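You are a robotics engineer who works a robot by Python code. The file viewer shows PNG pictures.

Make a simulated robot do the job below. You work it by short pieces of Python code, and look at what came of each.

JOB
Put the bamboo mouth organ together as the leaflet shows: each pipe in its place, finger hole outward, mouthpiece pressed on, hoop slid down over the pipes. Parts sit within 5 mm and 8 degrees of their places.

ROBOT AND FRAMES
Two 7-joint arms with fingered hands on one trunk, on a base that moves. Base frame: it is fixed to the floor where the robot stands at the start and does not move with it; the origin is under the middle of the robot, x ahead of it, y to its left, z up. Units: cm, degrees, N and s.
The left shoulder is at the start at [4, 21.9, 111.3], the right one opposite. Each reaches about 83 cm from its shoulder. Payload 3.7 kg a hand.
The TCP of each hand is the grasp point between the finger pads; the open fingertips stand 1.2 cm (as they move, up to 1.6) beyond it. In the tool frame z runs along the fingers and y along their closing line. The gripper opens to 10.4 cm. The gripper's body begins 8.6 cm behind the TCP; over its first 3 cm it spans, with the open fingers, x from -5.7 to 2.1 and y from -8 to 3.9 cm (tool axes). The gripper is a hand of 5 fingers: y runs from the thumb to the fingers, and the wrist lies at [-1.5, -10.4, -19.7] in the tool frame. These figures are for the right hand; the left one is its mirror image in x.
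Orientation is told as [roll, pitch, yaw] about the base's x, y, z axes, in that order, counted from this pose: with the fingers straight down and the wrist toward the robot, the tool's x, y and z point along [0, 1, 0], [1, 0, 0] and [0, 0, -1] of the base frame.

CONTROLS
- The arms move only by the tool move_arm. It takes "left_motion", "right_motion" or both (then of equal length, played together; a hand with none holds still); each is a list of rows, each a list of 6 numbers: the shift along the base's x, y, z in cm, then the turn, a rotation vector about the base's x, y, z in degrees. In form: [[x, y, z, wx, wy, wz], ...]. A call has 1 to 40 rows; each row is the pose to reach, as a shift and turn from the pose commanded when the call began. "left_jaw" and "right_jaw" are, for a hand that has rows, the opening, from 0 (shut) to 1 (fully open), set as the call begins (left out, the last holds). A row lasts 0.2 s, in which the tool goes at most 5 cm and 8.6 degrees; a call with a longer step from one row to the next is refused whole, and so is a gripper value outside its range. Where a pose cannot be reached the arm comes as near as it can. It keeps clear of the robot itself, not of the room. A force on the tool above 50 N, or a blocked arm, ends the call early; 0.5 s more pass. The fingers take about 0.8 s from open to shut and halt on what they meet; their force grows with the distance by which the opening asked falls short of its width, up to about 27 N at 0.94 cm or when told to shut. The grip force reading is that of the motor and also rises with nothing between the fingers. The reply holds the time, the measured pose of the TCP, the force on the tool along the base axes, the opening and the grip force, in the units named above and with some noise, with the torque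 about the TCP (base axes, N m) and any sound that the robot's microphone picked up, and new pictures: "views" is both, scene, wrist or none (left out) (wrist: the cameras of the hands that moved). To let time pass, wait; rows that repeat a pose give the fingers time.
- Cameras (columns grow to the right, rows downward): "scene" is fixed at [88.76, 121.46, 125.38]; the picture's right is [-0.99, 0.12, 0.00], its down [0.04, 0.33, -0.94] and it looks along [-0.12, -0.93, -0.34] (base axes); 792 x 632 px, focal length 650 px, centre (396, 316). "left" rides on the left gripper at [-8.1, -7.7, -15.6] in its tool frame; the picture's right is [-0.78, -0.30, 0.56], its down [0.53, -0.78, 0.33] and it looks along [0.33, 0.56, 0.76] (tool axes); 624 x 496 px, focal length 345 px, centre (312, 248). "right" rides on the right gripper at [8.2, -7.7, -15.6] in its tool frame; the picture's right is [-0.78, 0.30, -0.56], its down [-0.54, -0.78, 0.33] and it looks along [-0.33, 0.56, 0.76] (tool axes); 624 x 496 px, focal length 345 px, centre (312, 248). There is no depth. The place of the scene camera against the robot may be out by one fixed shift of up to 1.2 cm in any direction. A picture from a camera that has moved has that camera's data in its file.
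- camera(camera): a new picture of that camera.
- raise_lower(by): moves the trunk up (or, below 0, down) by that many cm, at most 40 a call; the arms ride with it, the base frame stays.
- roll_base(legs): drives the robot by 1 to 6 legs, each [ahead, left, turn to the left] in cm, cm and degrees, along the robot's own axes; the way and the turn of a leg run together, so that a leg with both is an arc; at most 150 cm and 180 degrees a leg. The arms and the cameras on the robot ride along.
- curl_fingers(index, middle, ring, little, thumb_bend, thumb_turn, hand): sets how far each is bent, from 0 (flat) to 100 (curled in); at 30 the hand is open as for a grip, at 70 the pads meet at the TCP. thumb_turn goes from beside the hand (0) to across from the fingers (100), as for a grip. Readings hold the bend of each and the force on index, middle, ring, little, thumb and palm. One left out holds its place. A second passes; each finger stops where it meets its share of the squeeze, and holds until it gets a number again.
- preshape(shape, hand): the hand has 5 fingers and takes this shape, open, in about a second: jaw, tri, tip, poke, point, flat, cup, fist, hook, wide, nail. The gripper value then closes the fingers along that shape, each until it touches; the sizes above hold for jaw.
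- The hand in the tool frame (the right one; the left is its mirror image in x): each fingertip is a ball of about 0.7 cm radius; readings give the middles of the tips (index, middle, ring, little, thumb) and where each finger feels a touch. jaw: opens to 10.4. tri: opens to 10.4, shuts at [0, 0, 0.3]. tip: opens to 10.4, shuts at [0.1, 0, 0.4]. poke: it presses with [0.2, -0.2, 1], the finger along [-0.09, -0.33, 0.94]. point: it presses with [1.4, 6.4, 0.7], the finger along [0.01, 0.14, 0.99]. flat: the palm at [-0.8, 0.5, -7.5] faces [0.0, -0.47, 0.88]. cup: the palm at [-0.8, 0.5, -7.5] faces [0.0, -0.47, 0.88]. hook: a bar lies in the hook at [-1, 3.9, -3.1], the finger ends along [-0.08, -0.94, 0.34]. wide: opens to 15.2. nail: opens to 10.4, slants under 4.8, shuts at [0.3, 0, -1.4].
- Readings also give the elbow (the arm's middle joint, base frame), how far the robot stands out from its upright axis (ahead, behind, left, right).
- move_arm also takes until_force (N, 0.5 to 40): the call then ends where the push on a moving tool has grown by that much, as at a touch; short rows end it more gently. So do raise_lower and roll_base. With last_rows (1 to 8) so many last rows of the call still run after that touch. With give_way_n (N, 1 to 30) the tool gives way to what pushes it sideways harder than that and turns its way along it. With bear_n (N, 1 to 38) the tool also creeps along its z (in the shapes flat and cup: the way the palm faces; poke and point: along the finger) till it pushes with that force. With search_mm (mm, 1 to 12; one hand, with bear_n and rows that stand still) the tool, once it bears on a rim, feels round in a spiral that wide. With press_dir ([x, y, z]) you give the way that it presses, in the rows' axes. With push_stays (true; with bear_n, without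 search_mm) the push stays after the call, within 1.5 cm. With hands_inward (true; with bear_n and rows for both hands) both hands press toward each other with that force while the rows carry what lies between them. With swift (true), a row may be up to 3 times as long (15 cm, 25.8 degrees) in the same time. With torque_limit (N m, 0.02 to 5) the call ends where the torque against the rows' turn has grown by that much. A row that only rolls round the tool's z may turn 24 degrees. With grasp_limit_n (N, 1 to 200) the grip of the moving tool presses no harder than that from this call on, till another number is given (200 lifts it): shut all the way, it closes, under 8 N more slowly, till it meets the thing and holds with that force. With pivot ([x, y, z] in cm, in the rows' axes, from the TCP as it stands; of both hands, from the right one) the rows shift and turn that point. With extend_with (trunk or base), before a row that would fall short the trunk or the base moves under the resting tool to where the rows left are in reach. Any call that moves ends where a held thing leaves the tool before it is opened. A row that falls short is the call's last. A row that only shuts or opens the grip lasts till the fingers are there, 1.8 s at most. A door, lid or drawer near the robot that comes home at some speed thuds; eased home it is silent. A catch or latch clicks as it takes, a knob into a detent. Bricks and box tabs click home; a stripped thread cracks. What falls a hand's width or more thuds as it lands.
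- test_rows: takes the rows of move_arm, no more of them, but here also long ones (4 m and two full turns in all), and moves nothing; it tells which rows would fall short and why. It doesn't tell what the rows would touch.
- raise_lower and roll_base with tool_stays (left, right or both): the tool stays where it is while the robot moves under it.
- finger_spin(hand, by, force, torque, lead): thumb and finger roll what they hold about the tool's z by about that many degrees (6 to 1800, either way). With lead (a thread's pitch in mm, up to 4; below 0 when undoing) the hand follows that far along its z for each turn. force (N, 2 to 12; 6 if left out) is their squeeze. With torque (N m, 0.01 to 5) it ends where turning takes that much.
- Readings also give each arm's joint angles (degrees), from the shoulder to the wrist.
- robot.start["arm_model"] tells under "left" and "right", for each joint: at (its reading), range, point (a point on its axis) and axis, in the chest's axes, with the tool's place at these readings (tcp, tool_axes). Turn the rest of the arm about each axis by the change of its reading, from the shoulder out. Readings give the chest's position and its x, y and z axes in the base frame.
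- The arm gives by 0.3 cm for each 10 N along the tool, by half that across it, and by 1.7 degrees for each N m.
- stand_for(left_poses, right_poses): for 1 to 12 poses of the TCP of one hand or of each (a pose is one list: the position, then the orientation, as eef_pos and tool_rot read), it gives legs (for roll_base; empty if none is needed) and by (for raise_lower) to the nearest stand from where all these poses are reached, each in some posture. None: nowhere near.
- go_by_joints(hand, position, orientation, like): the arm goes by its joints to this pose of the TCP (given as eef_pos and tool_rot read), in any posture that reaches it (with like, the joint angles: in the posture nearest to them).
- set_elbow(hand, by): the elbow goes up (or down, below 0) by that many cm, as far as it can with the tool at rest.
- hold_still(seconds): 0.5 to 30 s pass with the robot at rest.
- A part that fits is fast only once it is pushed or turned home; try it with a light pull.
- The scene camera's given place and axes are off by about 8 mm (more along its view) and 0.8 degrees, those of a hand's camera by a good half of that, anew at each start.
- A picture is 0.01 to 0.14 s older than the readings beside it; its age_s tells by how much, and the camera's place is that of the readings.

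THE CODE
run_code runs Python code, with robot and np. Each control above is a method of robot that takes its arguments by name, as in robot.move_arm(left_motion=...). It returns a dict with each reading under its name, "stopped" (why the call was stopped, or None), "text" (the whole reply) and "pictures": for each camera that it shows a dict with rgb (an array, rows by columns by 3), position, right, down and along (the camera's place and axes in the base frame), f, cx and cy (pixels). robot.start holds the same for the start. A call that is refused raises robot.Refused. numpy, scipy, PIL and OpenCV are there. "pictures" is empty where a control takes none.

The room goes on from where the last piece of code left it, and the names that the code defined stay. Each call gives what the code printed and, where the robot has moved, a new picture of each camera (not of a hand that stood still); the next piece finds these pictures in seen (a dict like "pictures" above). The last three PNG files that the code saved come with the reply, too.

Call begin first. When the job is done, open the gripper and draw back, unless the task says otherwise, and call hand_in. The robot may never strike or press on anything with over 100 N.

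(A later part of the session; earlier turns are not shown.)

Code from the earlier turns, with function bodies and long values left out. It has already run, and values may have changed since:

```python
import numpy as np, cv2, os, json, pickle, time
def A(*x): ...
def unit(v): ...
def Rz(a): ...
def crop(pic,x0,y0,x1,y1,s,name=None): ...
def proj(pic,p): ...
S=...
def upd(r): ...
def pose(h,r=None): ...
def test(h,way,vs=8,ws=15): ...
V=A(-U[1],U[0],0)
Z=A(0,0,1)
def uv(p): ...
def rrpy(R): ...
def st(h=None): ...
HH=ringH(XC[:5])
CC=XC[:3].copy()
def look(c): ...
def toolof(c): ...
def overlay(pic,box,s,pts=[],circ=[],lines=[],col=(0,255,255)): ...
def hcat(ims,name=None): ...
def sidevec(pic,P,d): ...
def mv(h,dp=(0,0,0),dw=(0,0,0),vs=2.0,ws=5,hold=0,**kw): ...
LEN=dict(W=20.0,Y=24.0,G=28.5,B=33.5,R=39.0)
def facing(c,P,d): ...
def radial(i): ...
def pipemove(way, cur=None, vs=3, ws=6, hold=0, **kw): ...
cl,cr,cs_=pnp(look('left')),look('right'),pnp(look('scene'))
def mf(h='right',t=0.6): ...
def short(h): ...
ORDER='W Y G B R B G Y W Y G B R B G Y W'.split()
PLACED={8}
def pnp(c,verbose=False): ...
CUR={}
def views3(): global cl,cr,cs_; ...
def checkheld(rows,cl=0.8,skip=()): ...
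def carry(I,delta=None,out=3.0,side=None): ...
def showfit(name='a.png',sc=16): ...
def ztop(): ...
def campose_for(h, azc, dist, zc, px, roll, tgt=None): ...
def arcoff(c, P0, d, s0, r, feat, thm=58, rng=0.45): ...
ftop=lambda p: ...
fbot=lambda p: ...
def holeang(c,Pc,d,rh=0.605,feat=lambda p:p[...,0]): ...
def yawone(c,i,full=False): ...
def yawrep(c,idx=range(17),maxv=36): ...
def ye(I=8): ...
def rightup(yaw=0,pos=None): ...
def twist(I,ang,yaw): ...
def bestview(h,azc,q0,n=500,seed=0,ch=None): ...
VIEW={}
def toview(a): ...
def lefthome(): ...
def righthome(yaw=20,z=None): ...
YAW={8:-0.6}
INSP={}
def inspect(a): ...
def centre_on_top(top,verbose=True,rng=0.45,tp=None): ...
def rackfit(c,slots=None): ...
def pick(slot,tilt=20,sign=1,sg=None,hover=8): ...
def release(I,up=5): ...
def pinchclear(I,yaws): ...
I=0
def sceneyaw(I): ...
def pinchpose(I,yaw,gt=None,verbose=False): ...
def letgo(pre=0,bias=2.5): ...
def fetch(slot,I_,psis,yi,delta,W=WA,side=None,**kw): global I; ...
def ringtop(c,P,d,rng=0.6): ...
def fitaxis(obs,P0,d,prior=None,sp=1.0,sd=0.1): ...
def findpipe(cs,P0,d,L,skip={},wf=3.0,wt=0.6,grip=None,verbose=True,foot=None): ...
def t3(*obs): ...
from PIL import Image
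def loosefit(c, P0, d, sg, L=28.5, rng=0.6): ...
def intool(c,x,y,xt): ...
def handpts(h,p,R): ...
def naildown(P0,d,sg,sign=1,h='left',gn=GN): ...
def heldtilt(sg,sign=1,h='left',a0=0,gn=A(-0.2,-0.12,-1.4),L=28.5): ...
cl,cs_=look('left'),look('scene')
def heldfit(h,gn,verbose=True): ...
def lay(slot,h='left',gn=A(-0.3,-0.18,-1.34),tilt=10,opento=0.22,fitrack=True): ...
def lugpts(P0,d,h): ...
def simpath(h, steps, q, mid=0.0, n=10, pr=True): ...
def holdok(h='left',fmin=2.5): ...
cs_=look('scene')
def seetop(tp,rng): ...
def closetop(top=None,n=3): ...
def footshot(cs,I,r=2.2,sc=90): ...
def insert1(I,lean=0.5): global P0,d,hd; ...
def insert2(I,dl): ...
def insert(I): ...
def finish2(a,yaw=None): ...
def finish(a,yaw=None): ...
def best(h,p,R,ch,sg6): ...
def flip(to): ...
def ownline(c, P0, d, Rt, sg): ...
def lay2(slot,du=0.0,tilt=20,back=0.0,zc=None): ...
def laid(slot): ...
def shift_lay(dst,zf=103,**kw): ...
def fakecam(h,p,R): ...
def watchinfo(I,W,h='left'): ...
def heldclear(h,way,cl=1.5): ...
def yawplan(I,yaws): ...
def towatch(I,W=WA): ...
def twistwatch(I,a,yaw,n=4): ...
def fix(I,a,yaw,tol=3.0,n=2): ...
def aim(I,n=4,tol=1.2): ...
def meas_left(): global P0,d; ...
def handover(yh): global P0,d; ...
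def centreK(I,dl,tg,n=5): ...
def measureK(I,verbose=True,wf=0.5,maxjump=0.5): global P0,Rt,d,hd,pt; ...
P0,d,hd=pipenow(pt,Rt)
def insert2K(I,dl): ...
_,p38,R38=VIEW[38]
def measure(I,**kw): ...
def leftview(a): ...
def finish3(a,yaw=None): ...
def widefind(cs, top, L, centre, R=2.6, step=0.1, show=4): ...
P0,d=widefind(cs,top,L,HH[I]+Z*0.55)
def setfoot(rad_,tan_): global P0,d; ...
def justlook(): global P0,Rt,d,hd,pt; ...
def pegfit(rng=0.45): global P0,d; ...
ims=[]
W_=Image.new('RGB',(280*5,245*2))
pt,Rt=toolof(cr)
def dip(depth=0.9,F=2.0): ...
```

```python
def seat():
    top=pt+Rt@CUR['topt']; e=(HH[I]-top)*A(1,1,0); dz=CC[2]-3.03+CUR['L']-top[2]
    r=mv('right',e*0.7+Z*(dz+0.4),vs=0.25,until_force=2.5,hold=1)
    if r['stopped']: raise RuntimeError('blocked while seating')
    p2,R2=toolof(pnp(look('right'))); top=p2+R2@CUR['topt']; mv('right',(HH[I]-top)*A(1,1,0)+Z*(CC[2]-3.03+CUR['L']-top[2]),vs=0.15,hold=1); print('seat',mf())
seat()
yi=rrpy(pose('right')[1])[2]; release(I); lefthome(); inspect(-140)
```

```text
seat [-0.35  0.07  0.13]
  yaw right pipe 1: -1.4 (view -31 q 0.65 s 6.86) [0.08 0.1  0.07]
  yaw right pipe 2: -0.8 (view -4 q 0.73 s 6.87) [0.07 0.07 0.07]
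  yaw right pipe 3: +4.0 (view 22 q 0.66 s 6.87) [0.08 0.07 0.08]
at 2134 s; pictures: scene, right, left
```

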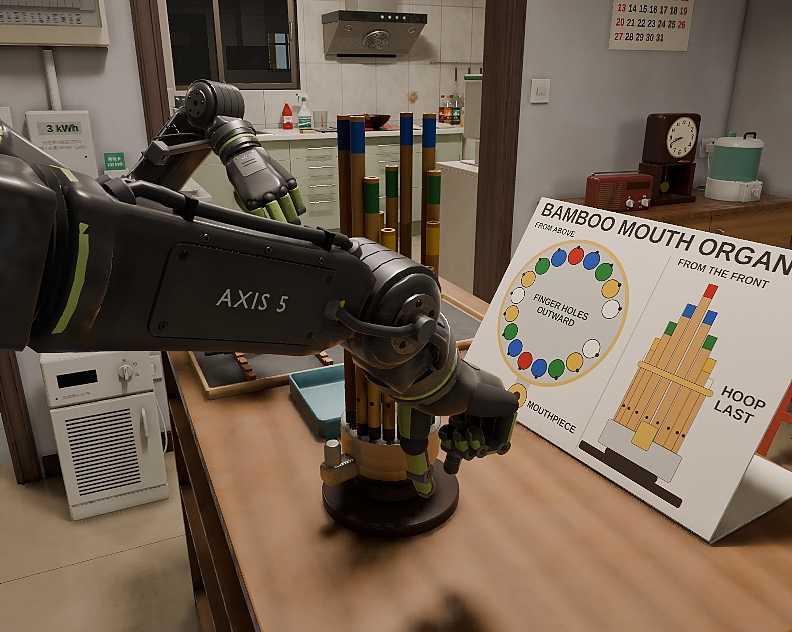

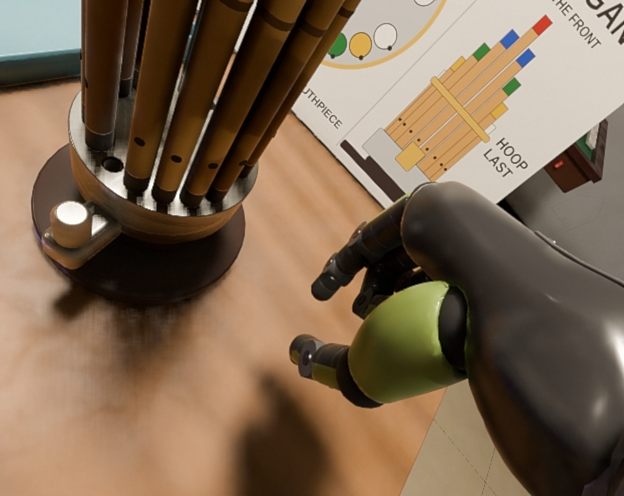

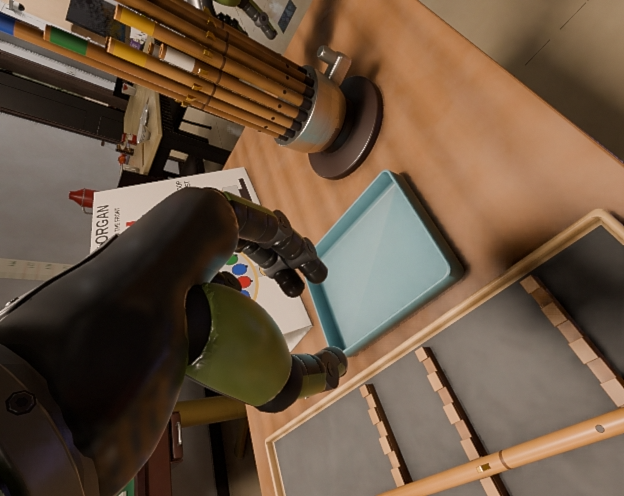

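```python
righthome()
_,p145,R145=VIEW[145]; print(watchinfo(4,(p145,R145)))
q0=A(S['last']['left_joint angles'])
for da in (15,25,35,45):
    for dz in (0,3):
        Rr=Rz(da); p=CC+Rr@(p145-CC)+Z*dz; R=Rr@R145
        t=test('left',[(p145-V*5+Z*1.5,R145),(p+unit((p-CC)*A(1,1,0))*3,R),(p,R)])
        print(da,dz,uv(p).round(),rrpy(R).round(),watchinfo(4,(p,R)),t[:110].split('\n')[0])
```

```text
az 133 dist 13 camz 107.3 vis [0, 2] clear 7.5 obst 4.3
15 0 [101.  22.  92.] [-10. -11.   2.] az 152 dist 12 camz 107.3 vis [0, 2, 4, 6, 8] clear 6.1 obst 4.3 every row is in reach
15 3 [101.  22.  95.] [-10. -11.   2.] az 152 dist 12 camz 110.3 vis [0, 2, 4, 6, 8, 10, 12] clear 6.1 obst 5.0 every row is in reach
25 0 [103.  22.  92.] [-10. -11.  12.] az 165 dist 12 camz 107.3 vis [0, 2, 4, 6, 8, 10] clear 5.5 obst 4.3 every row is in reach
25 3 [103.  22.  95.] [-10. -11.  12.] az 165 dist 12 camz 110.3 vis [0, 2, 4, 6, 8, 10, 12] clear 5.5 obst 4.9 every row is in reach
35 0 [105.  24.  92.] [-10. -11.  22.] az 179 dist 11 camz 107.3 vis [0, 2, 4, 6, 8, 10] clear 5.2 obst 4.3 every row is in reach
35 3 [105.  24.  95.] [-10. -11.  22.] az 179 dist 11 camz 110.3 vis [0, 2, 4, 6, 8, 10, 12] clear 5.2 obst 5.0 every row is in reach
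45 0 [107.  25.  92.] [-10. -11.  32.] az -168 dist 11 camz 107.3 vis [0, 2, 4, 6, 8, 10] clear 5.3 obst 4.3 every row is in reach
45 3 [107.  25.  95.] [-10. -11.  32.] az -168 dist 11 camz 110.3 vis [0, 2, 4, 6, 8, 10, 12, 14] clear 5.3 obst 4.9 every row is in reach
at 2137 s; pictures: scene, right
```

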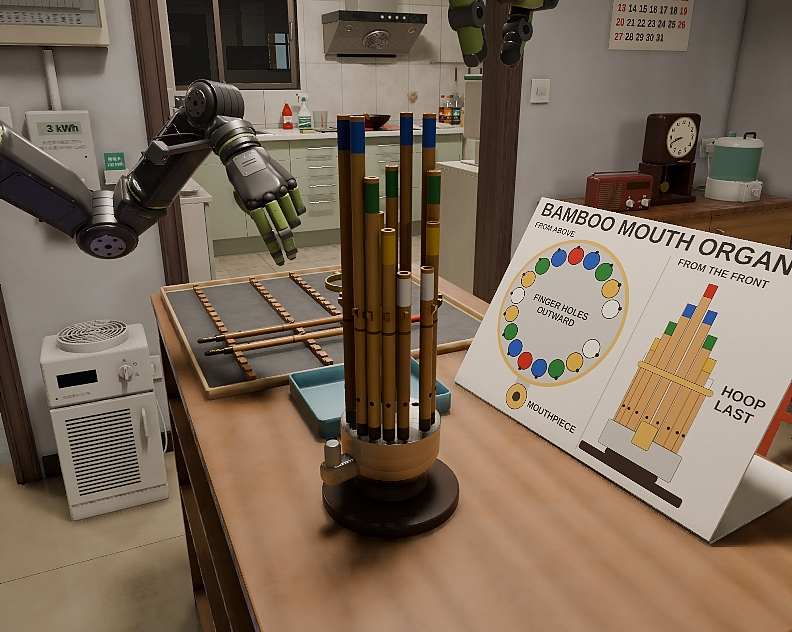

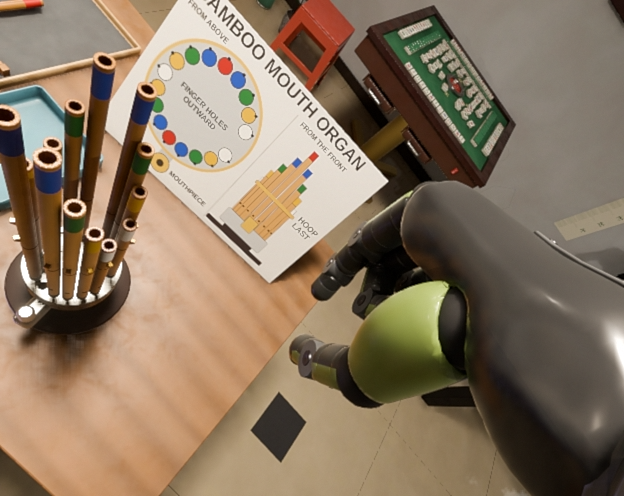

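```python
VIEW[190]=('left',CC+Rz(45)@(p145-CC)+Z*2,Rz(45)@R145)
inspect(190); st('left'); Image.fromarray(INSP[190]['rgb']).save('a.png')
fix(3,190,8,tol=2.5); print({k:round(v,1) for k,v in sorted(YAW.items())}); st('left')
```

```text
yaw left pipe 3: +2.8 (view -18 q 0.70 s 6.95) [-0.05 -0.02 -0.06]
  yaw left pipe 5: -1.3 (view 35 q 0.53 s 7.04) [-0.06 -0.11 -0.12]
left uv [106.68  25.09  93.84] rpy [ -9.4 -10.5  32.4] F [ 0.   0.4 -0.7] op 3.44 q [  72  -20  -99   86   34 -115  135] elb [114.   0. 114.]
  pinched 9.2 q 0.71 [0.09 0.12 0.09]
  pinched 0.1 q 0.74 [0.08 0.12 0.09]
  yaw left pipe 3: +0.0 (view -18 q 0.71 s 6.95) [0.08 0.12 0.08]
  yaw left pipe 5: +1.5 (view 34 q 0.52 s 7.03) [0.09 0.05 0.02]
{0: -2.2, 1: -1.4, 2: -0.8, 3: 0.0, 5: 1.5, 6: -1.1, 7: -2.5, 8: -1.5, 9: -1.8, 10: -0.3, 11: 0.4, 13: 0.4, 14: -3.6, 15: 2.9, 16: -2.3}
left uv [ 99.74   0.01 102.13] rpy [ 20.1   0.3 -90.3] F [-0.7 -0.9  0. ] op 3.44 q [ 119   42 -130  114  110  -23  -41] elb [120. -33. 134.]
at 2163 s; pictures: scene, a.png
```

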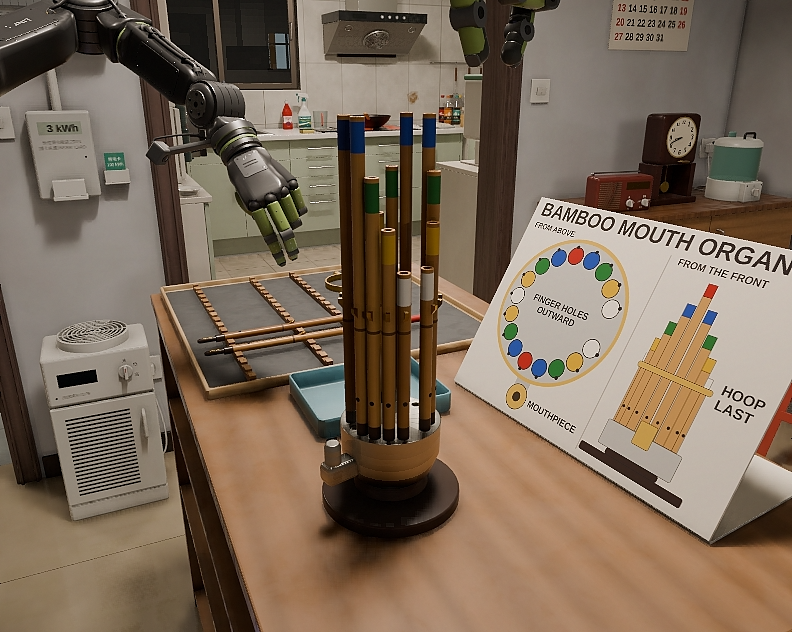

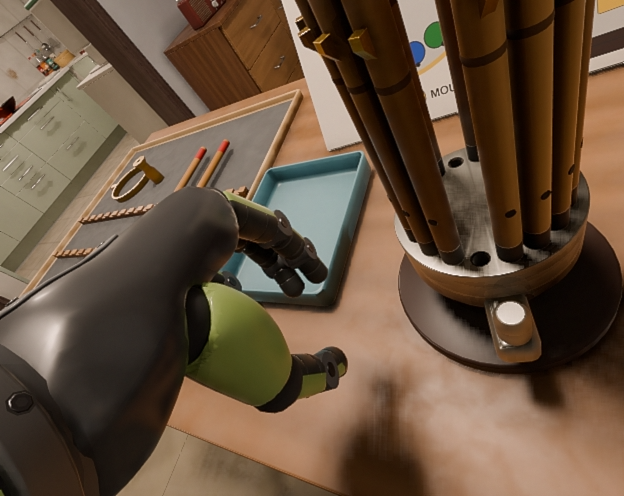

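```python
upd(robot.set_elbow(hand='left',by=-28)); st('left')
W38=(p38-V*1,R38)
fetch(13,12,[-80,-72,-62],24,-56,W=W38)
```

```text
left uv [ 99.81   0.26 102.04] rpy [ 20.    0.2 -90.3] F [-0.7  0.3  0.4] op 3.44 q [ 47  34 -37 114  71 -83 -40] elb [121. -30. 106.]
pinch clearance [(9, 3.4), (24, 3.5), (39, 3.3)]
pick off [0.27 0.01 2.9 ] dz 0.16 own 0.00 n 8/2
pick off [-0.02  0.09  0.7 ] dz 0.14 own 0.00 n 7/2
left op 0.65 gf 9.3 ff [4.6, 3.9, 8.5] [[-0.94, 1.08, 0.39], [0.73, 1.2, 0.42], [0.0, -1.12, 0.38]]
left uv [101.09  13.   112.44] rpy [  89.8   -0.2 -170.2] F [0.1 0.3 0.5] op 0.65 q [  44   13  -24   83  120  -92 -151] elb [119. -19. 102.]
fit left 6/10 right 11/11 scene 19/24 tip [101.07  12.63  92.83] tilt [-0.2  1.5]
 top [0.01 0.09 2.05] 0.91
pinch [ 0.15 -0.14 -1.15] -> [ 0.21 -0.05 -1.15] 0.78 op 0.93 gf 5.8 ff [5.2, 5.3] [[0.07, 1.22, 0.37], [0.01, -1.04, 0.32]]
 hole az 80.8 view 3 q 0.66 s 6.94 n 8
fit left 0/16 right 26/26 scene 25/28 tip [101.24  14.08  92.93] tilt [-0.8 -1.1]
 hole az 79.1 view -1 q 0.66 s 6.95 n 9
top in tool [ 0.16  0.01 -1.15]
turn -54 arc -77
right uv [ 90.87  30.16 130.18] rpy [ 0.1 -2.4 28.5] F [ 0.  -0.6 -0.6] op 0.93 q [125  44 -93  79 105 -76  10] elb [122.  52. 136.]
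op 0.93 gf 6.3 ff [5.1, 5.1] [[0.07, 1.22, 0.37], [0.01, -1.04, 0.32]]
held clearance 8.5
fit left 6/10 right 9/9 scene 4/4 tip [90.91 29.5  92.37] tilt [0.5 0.8]
   vs model [-0.49 -0.38 -0.06] tip-hole [3.42 0.25 0.78]
   top in tool [ 0.21  0.01 -1.08]
at 2211 s; pictures: scene, right, left, a.png
```

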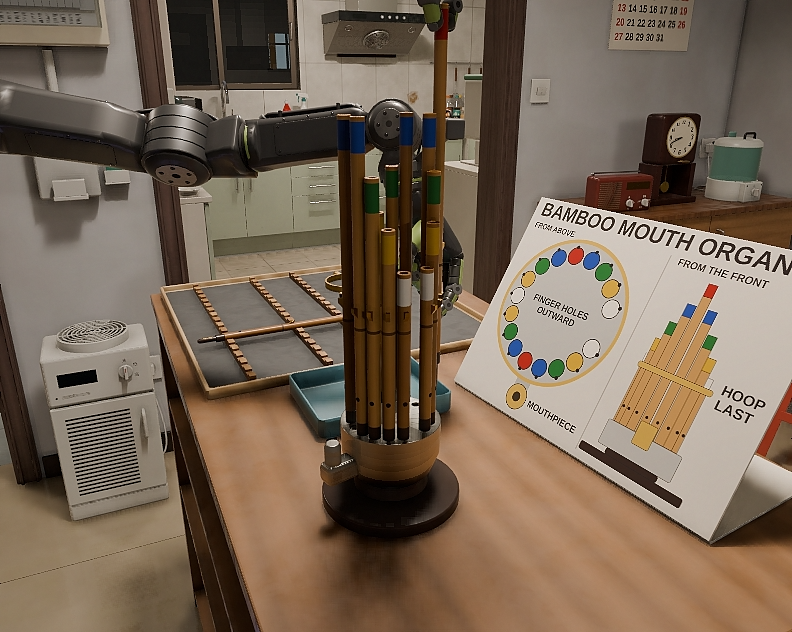

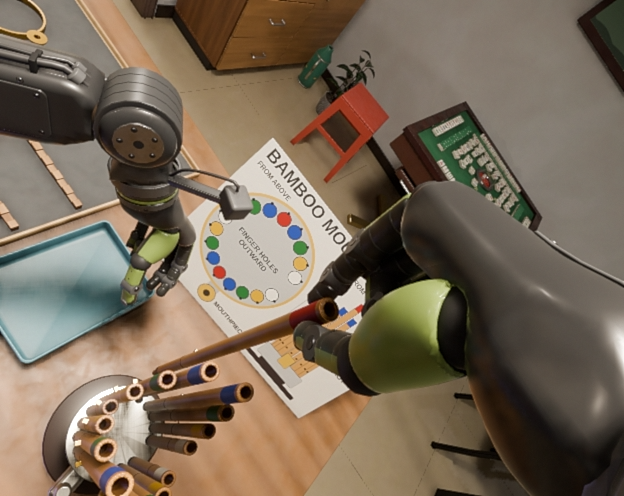

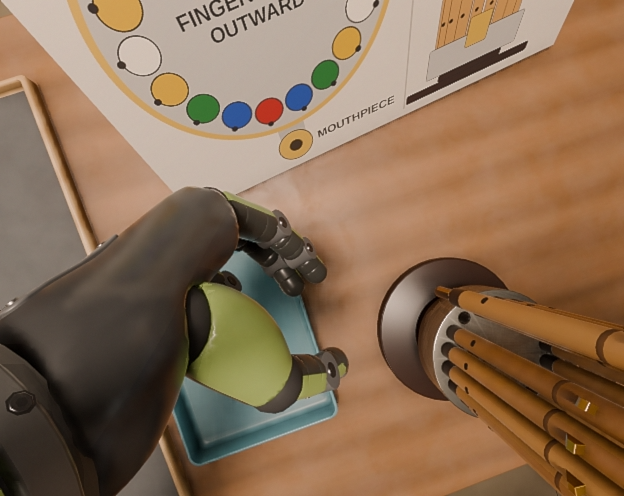

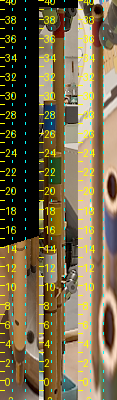

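```python
justlook(); print(CUR, uv(pt), rrpy(Rt))
Image.fromarray(cl['rgb']).save('a.png')
Image.fromarray(cs_['rgb']).save('c.png')
```

```text
model tip-hole [3.41 0.26 0.79] op 0.91 gf 5.9 ff [5.9, 5.8] [[0.09, 1.17, 0.4], [-0.01, -1.13, 0.29]]
{'col': 'R', 'L': 39.0, 'sg': 19.5, 'sign': 1, 'dt2': array([1.  , 0.01, 0.02]), 'topt': array([ 0.21,  0.01, -1.08])} [ 91.14  30.19 130.22] [ 0.12 -2.44 28.6 ]
at 2212 s; pictures: scene, b.png, a.png, c.png
```

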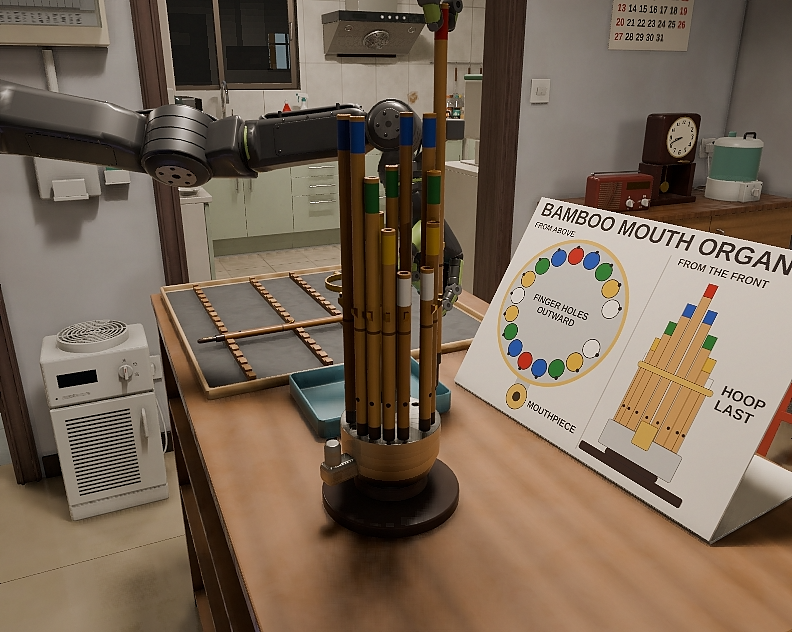

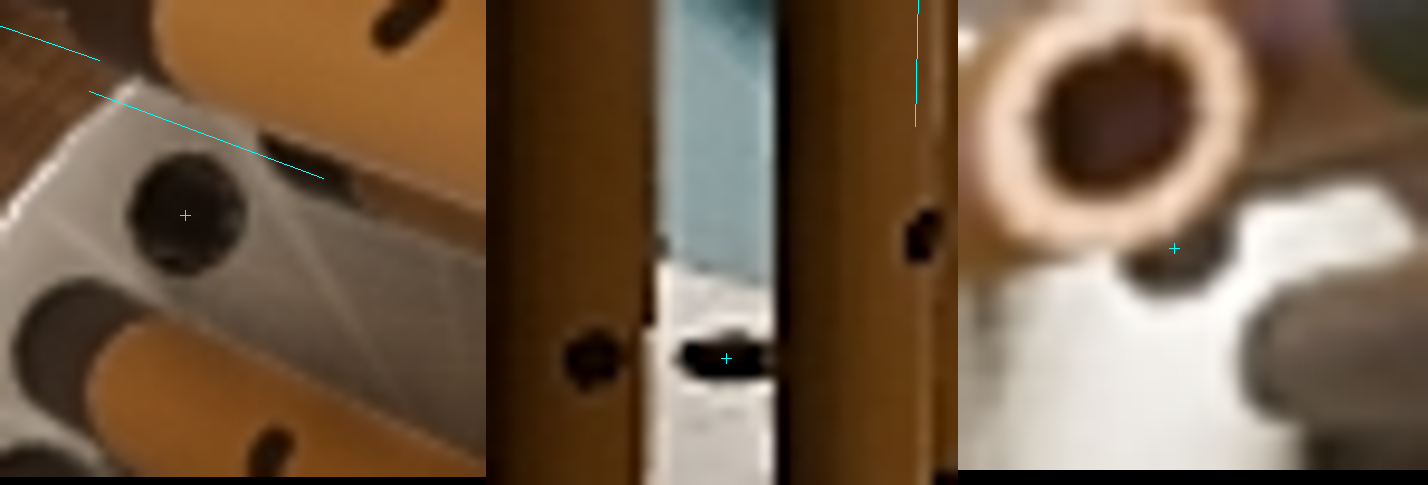

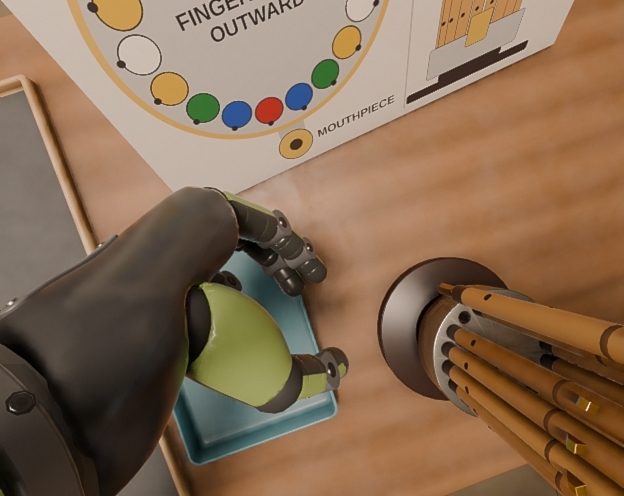

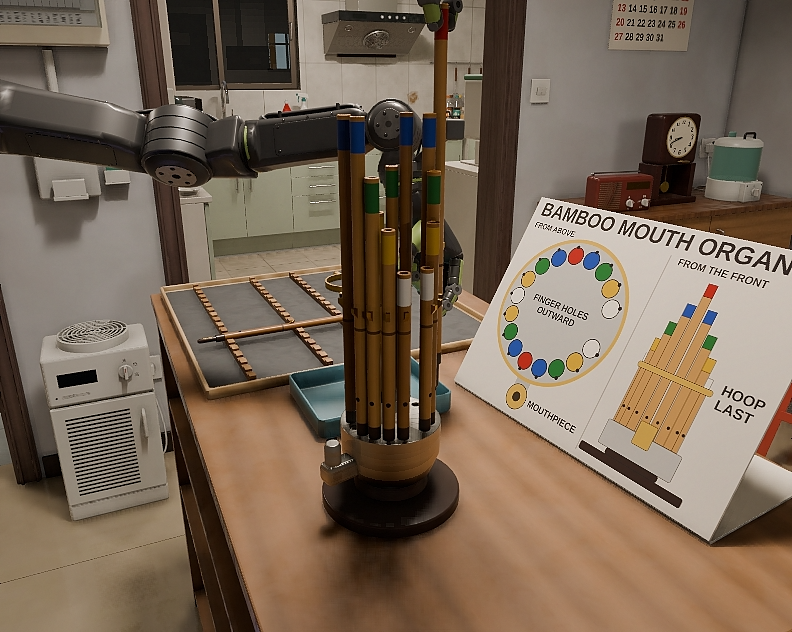

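```python
def pipeshot(c,s0=-1,s1=14,sc=5):
    n=sidevec(c,P0,d); qs=np.array([proj(c,P0+s*d+n*t) for s in (s0,s1) for t in (-2,2)]+[proj(c,HH[I])]); x0,y0=qs.min(0)-5; x1,y1=qs.max(0)+5
    x0=max(x0,0);y0=max(y0,0);x1=min(x1,c['rgb'].shape[1]-1);y1=min(y1,c['rgb'].shape[0]-1)
    return overlay(c,(x0,y0,x1,y1),sc,pts=[HH[I],P0,P0+4.4*d+0.6*facing(c,P0+4.4*d,d),P0+7*d+0.6*hd],lines=[[P0+n*t,P0+3*d+n*t] for t in (-0.37,0.37)]+[[P0+3*d+n*t,P0+s1*d+n*t] for t in (-0.6,0.6)])
try: measureK(I,wf=0.5,maxjump=0.8)
except Exception as e: print(e)
hcat([pipeshot(cl,sc=6)],'b.png')
```

```text
K: n 10 g 59 vs model [-0.02  0.09 -0.  ] tip-hole [3.4  0.16 0.78] tilt [0.6 0.6] others []
at 2212 s; pictures: scene, b.png
```

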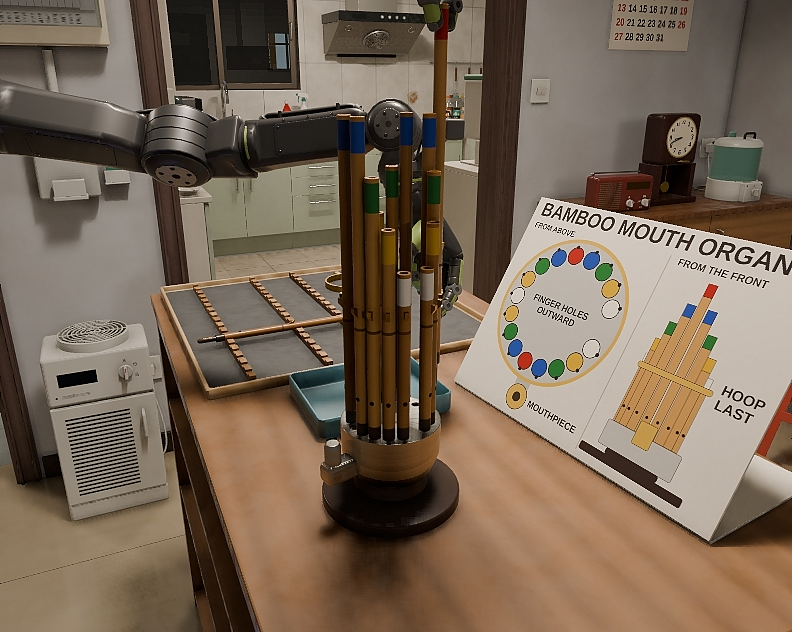

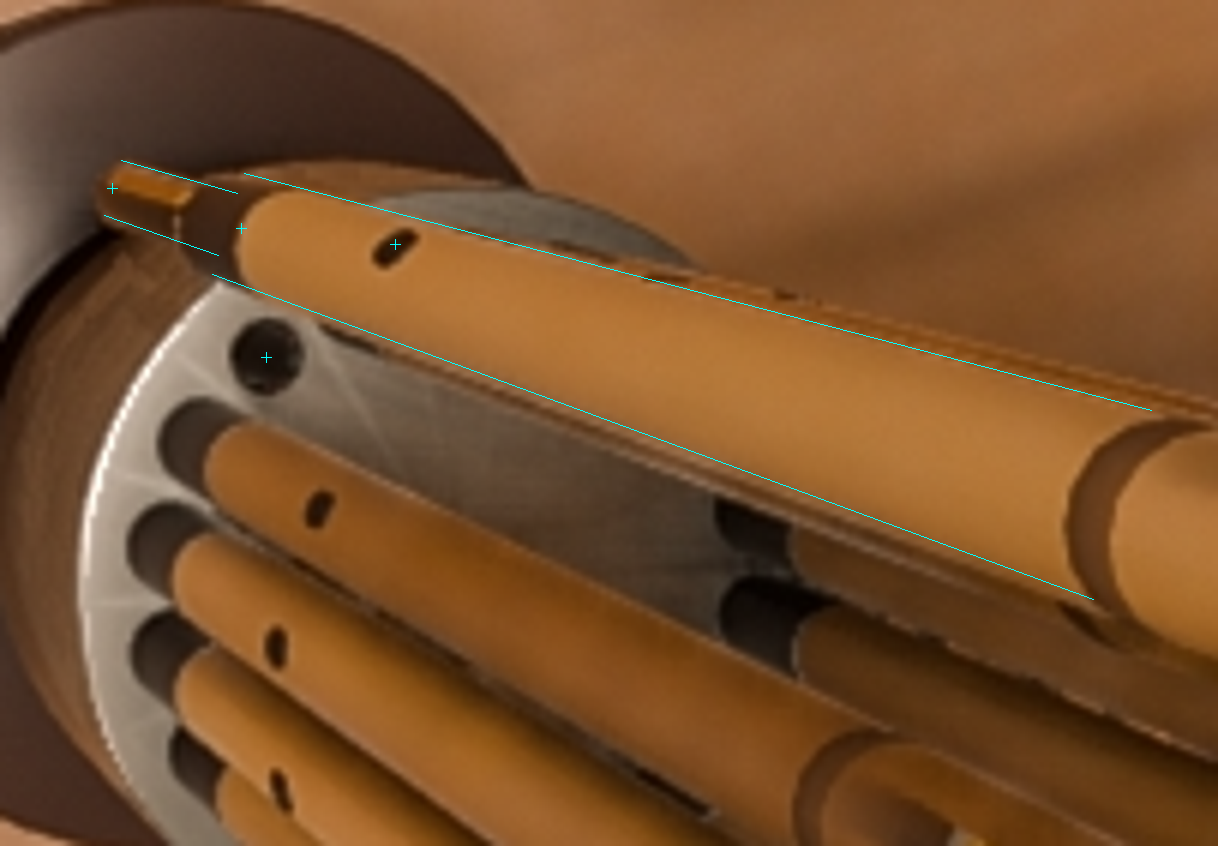

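```python
rd_=radial(I); tn_=np.cross(Z,rd_)
pipemove([(HH[I]+rd_*1.6+Z*0.6,unit(Z+rd_*0.015),rd_)],cur=(pt,Rt),vs=0.3,ws=0.5,hold=2)
try: measureK(I,wf=0.5,maxjump=0.8)
except Exception as e: print(e)
print(short('right'),uv(pt),rrpy(Rt))
hcat([pipeshot(cl,sc=6)],'b.png')
```

```text
K: n 10 g 56 vs model [-0.15  0.02 -0.  ] tip-hole [1.99 0.02 0.65] tilt [-0.4 -0.2] others []
op 0.91 gf 6.0 ff [5.9, 5.9] [[0.09, 1.17, 0.4], [-0.01, -1.13, 0.29]] [ 91.73  30.29 130.09] [-0.06 -0.97 28.64]
at 2215 s; pictures: scene, right, b.png
```

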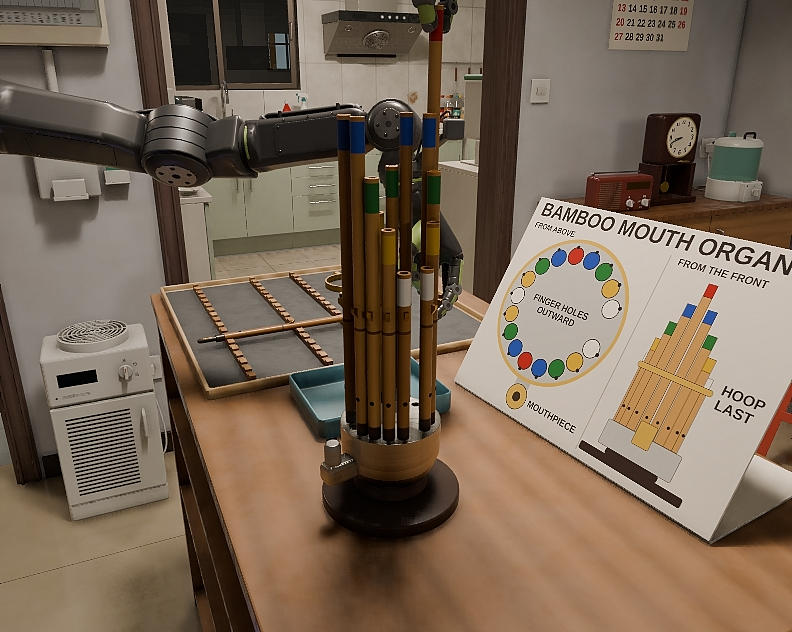

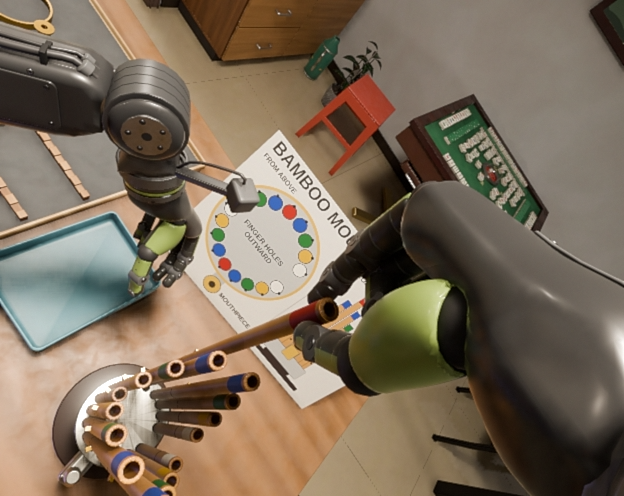

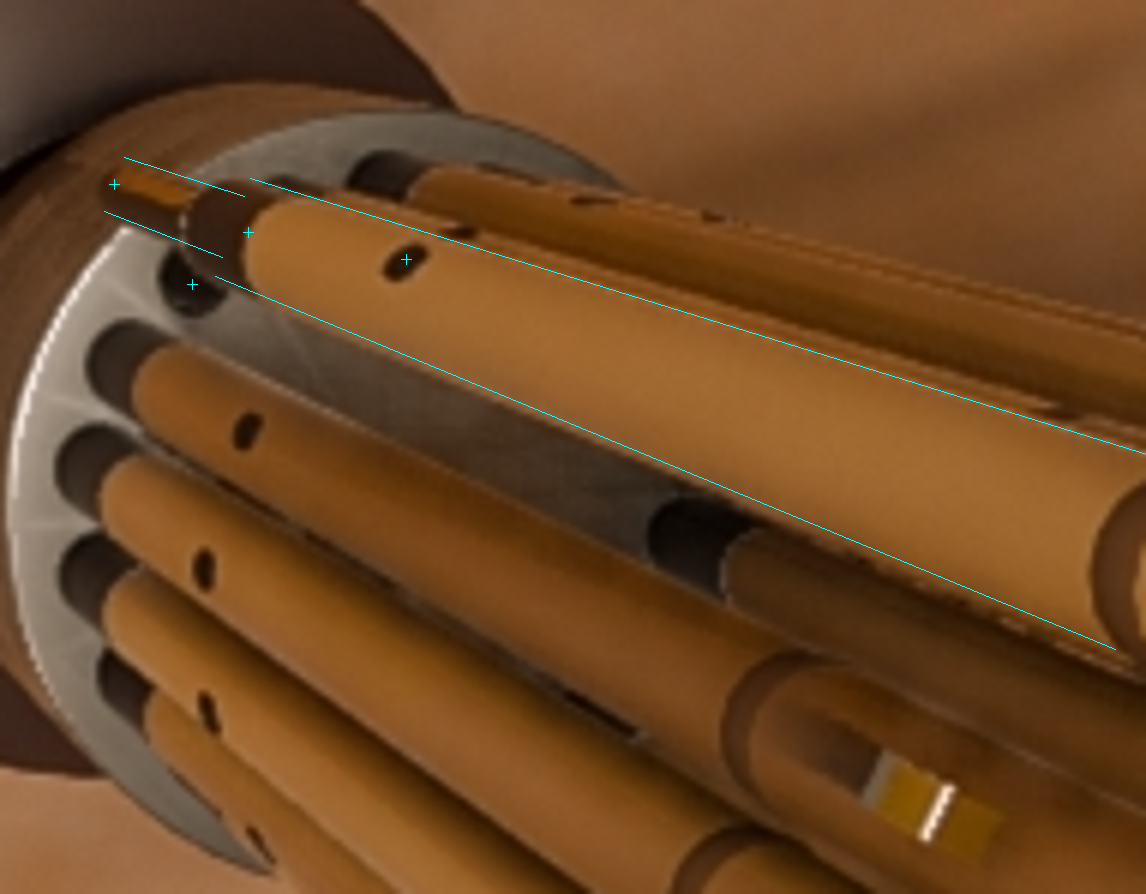

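```python
top=pt+Rt@CUR['topt']; print('top',np.round([(top-HH[I])@rd_,(top-HH[I])@tn_],2))
pts=[HH[i]+Z*(LEN[ORDER[i]]-3) for i in sorted(PLACED)]
im1=overlay(cr,(80,290,360,496),5,pts=pts+[top],lines=[[P0,top]])
im1.save('b.png') if hasattr(im1,'save') else hcat([im1],'b.png')
for i in (11,13,10,14,3,5):
    q=proj(cr,HH[i]+Z*(LEN[ORDER[i]]-3)); print(i,q.round(1))
```

```text
top [2.32 0.06]
11 [218.4 360.8]
13 [252.7 381.2]
10 [175.5 368.5]
14 [233.6 401.1]
3 [165.3 511.9]
5 [132.2 471.9]
at 2215 s; pictures: b.png
```

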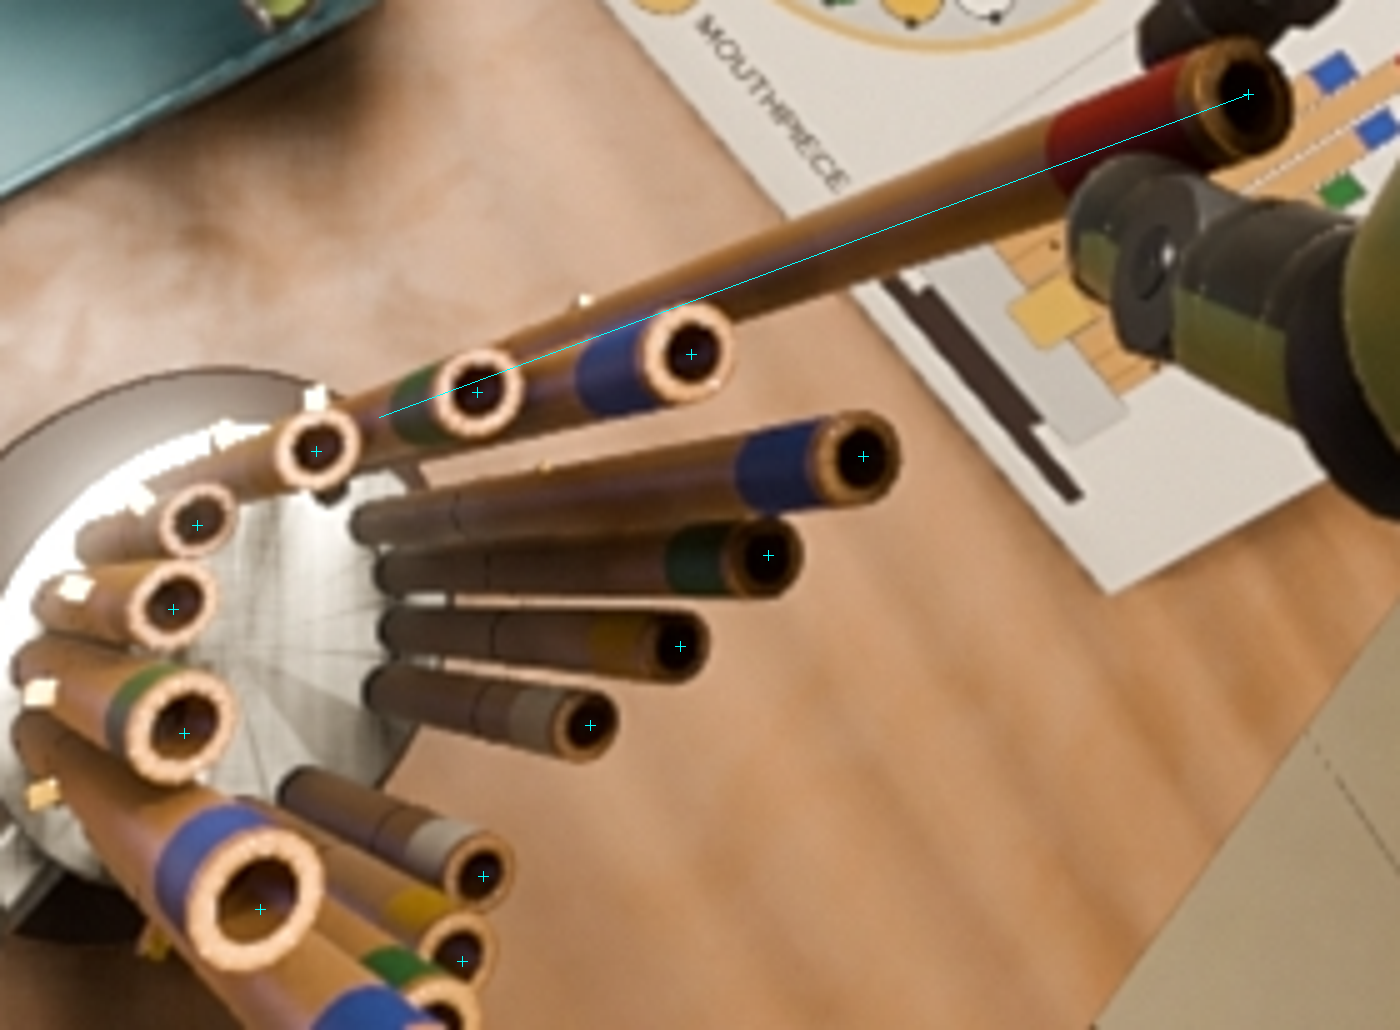

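```python
def slideto(rad_,z_,tanbias=0.0,F=1.5,vs=0.2):
    top=pt+Rt@CUR['topt']; rd_=radial(I); tn_=np.cross(Z,rd_)
    tm=0.7*((P0-HH[I])@tn_)+0.3*((top-HH[I])@tn_)
    e=rd_*(rad_-(P0-HH[I])@rd_)-tn_*(tm-tanbias)+Z*(z_-(P0[2]-CC[2]))
    r=mv('right',e,vs=vs,until_force=F,hold=1)
    try: measureK(I,wf=0.35,maxjump=0.6)
    except Exception as e: print(e)
    top=pt+Rt@CUR['topt']; print(r['stopped'],short('right'),'top',np.round([(top-HH[I])@rd_,(top-HH[I])@tn_],2))
    hcat([pipeshot(cl,sc=6)],'b.png')
slideto(0.95,0.4)
```

```text
K: n 9 g 57 vs model [-0.04 -0.01 -0.  ] tip-hole [0.87 0.01 0.46] tilt [-0.3 -0.3] others []
None op 0.91 gf 6.1 ff [5.9, 5.8] [[0.09, 1.17, 0.4], [-0.01, -1.13, 0.29]] top [1.16 0.08]
at 2218 s; pictures: scene, right, b.png
```

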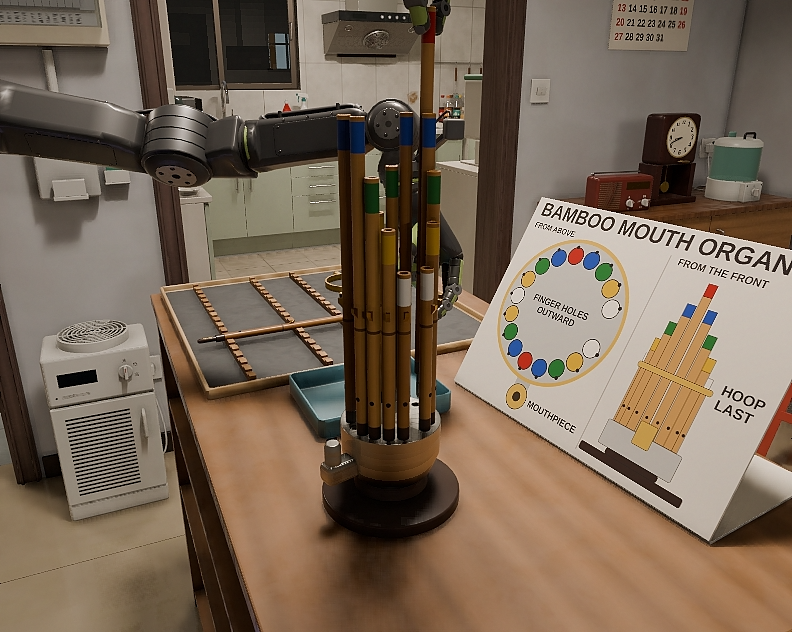

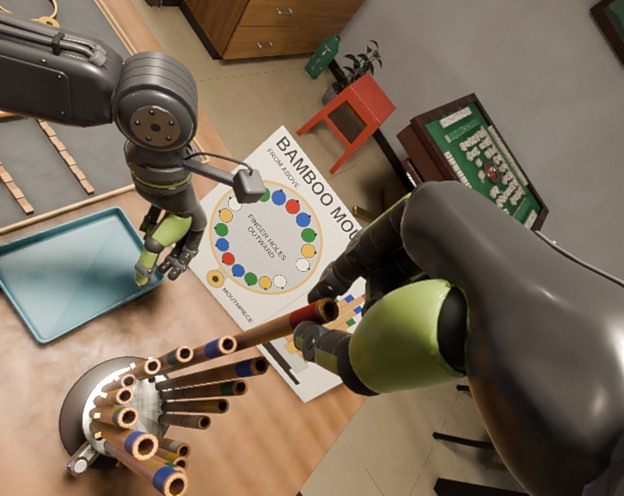

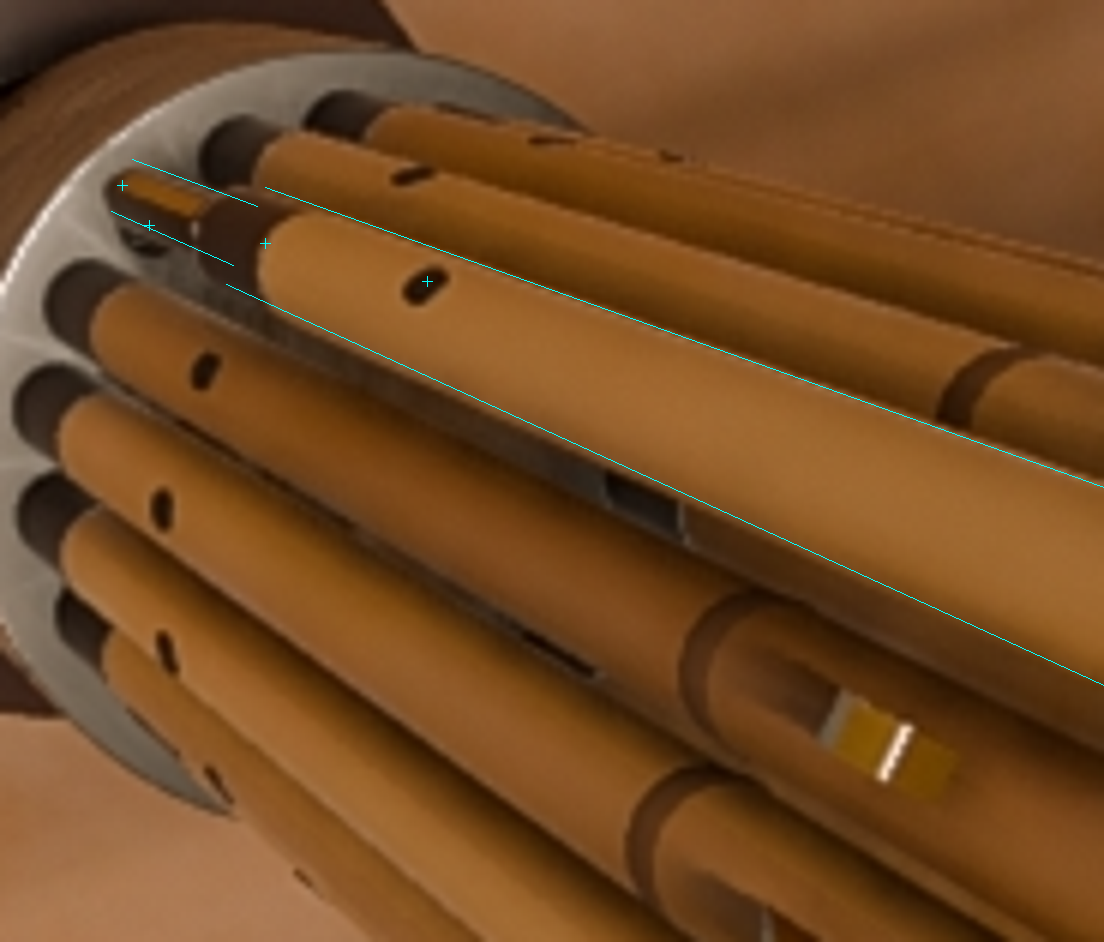

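```python
slideto(0.05,0.3,vs=0.15)
hcat([pipeshot(cl,sc=5)]+footshot([cs_],I,r=2.0,sc=120),'b.png')
```

```text
K: n 7 g 63 vs model [-0.04  0.06  0.  ] tip-hole [ 0.13 -0.16  0.3 ] tilt [-0.2 -0.3] others []
None op 0.91 gf 6.2 ff [5.9, 5.8] [[0.09, 1.17, 0.4], [-0.01, -1.13, 0.29]] top [ 0.35 -0.04]
at 2220 s; pictures: scene, right, b.png
```

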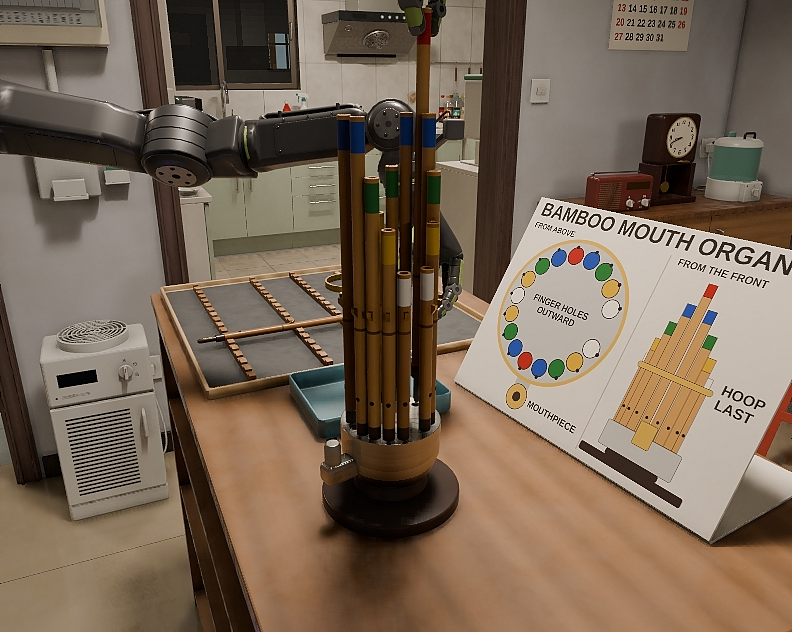

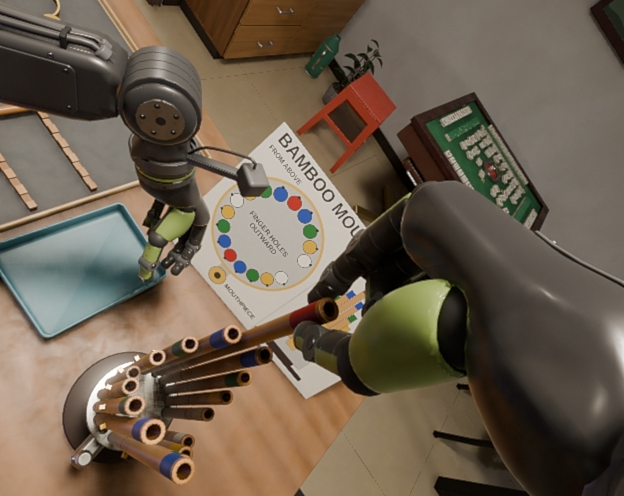

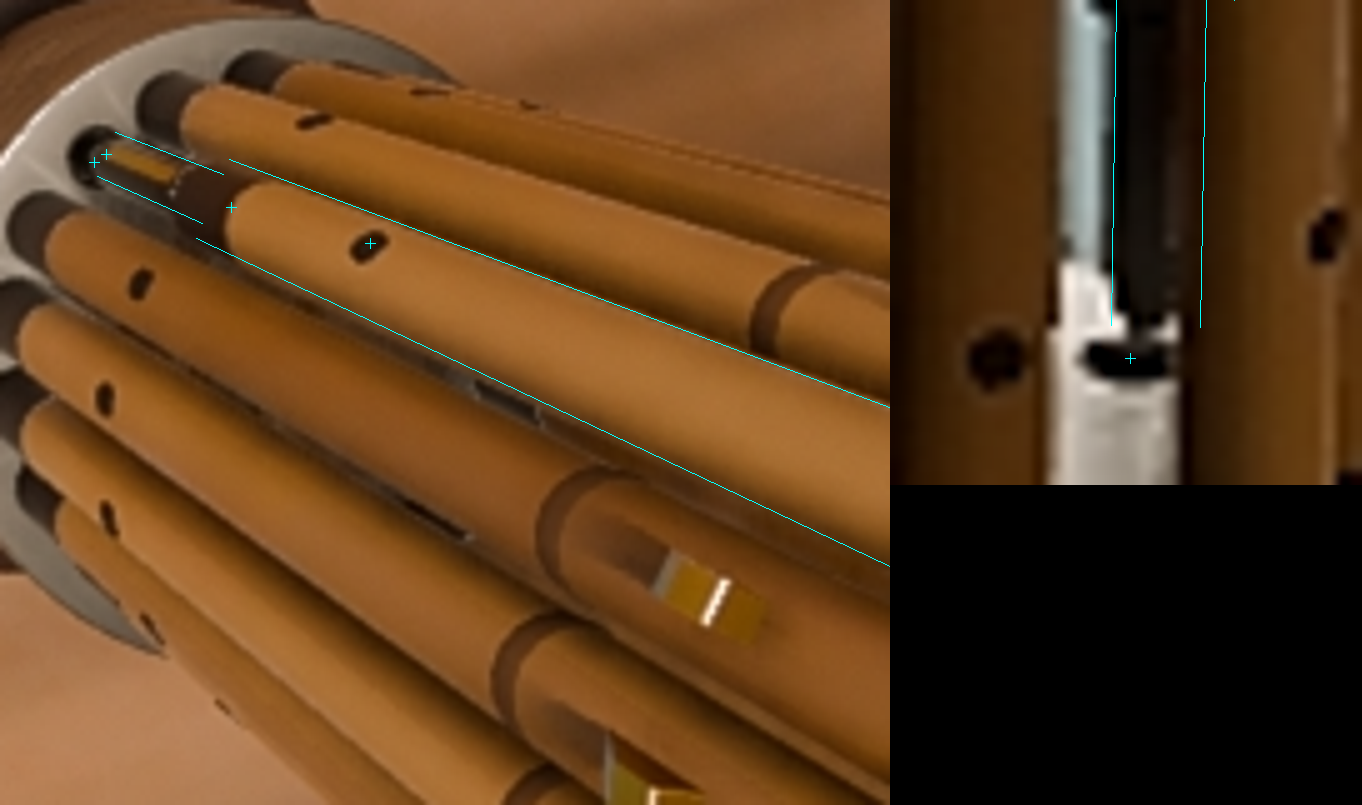

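```python
setfoot(0.08,-0.13)
ok=dip()
hcat([pipeshot(cl,sc=5)]+footshot([cs_],I,r=2.0,sc=120),'b.png')
```

```text
tip z above plate 0.30
dip None
model tip-hole [ 0.03  0.08 -0.87] op 0.91 gf 5.5 ff [5.8, 5.8] [[0.09, 1.17, 0.4], [-0.01, -1.13, 0.29]]
at 2223 s; pictures: scene, right, b.png
```

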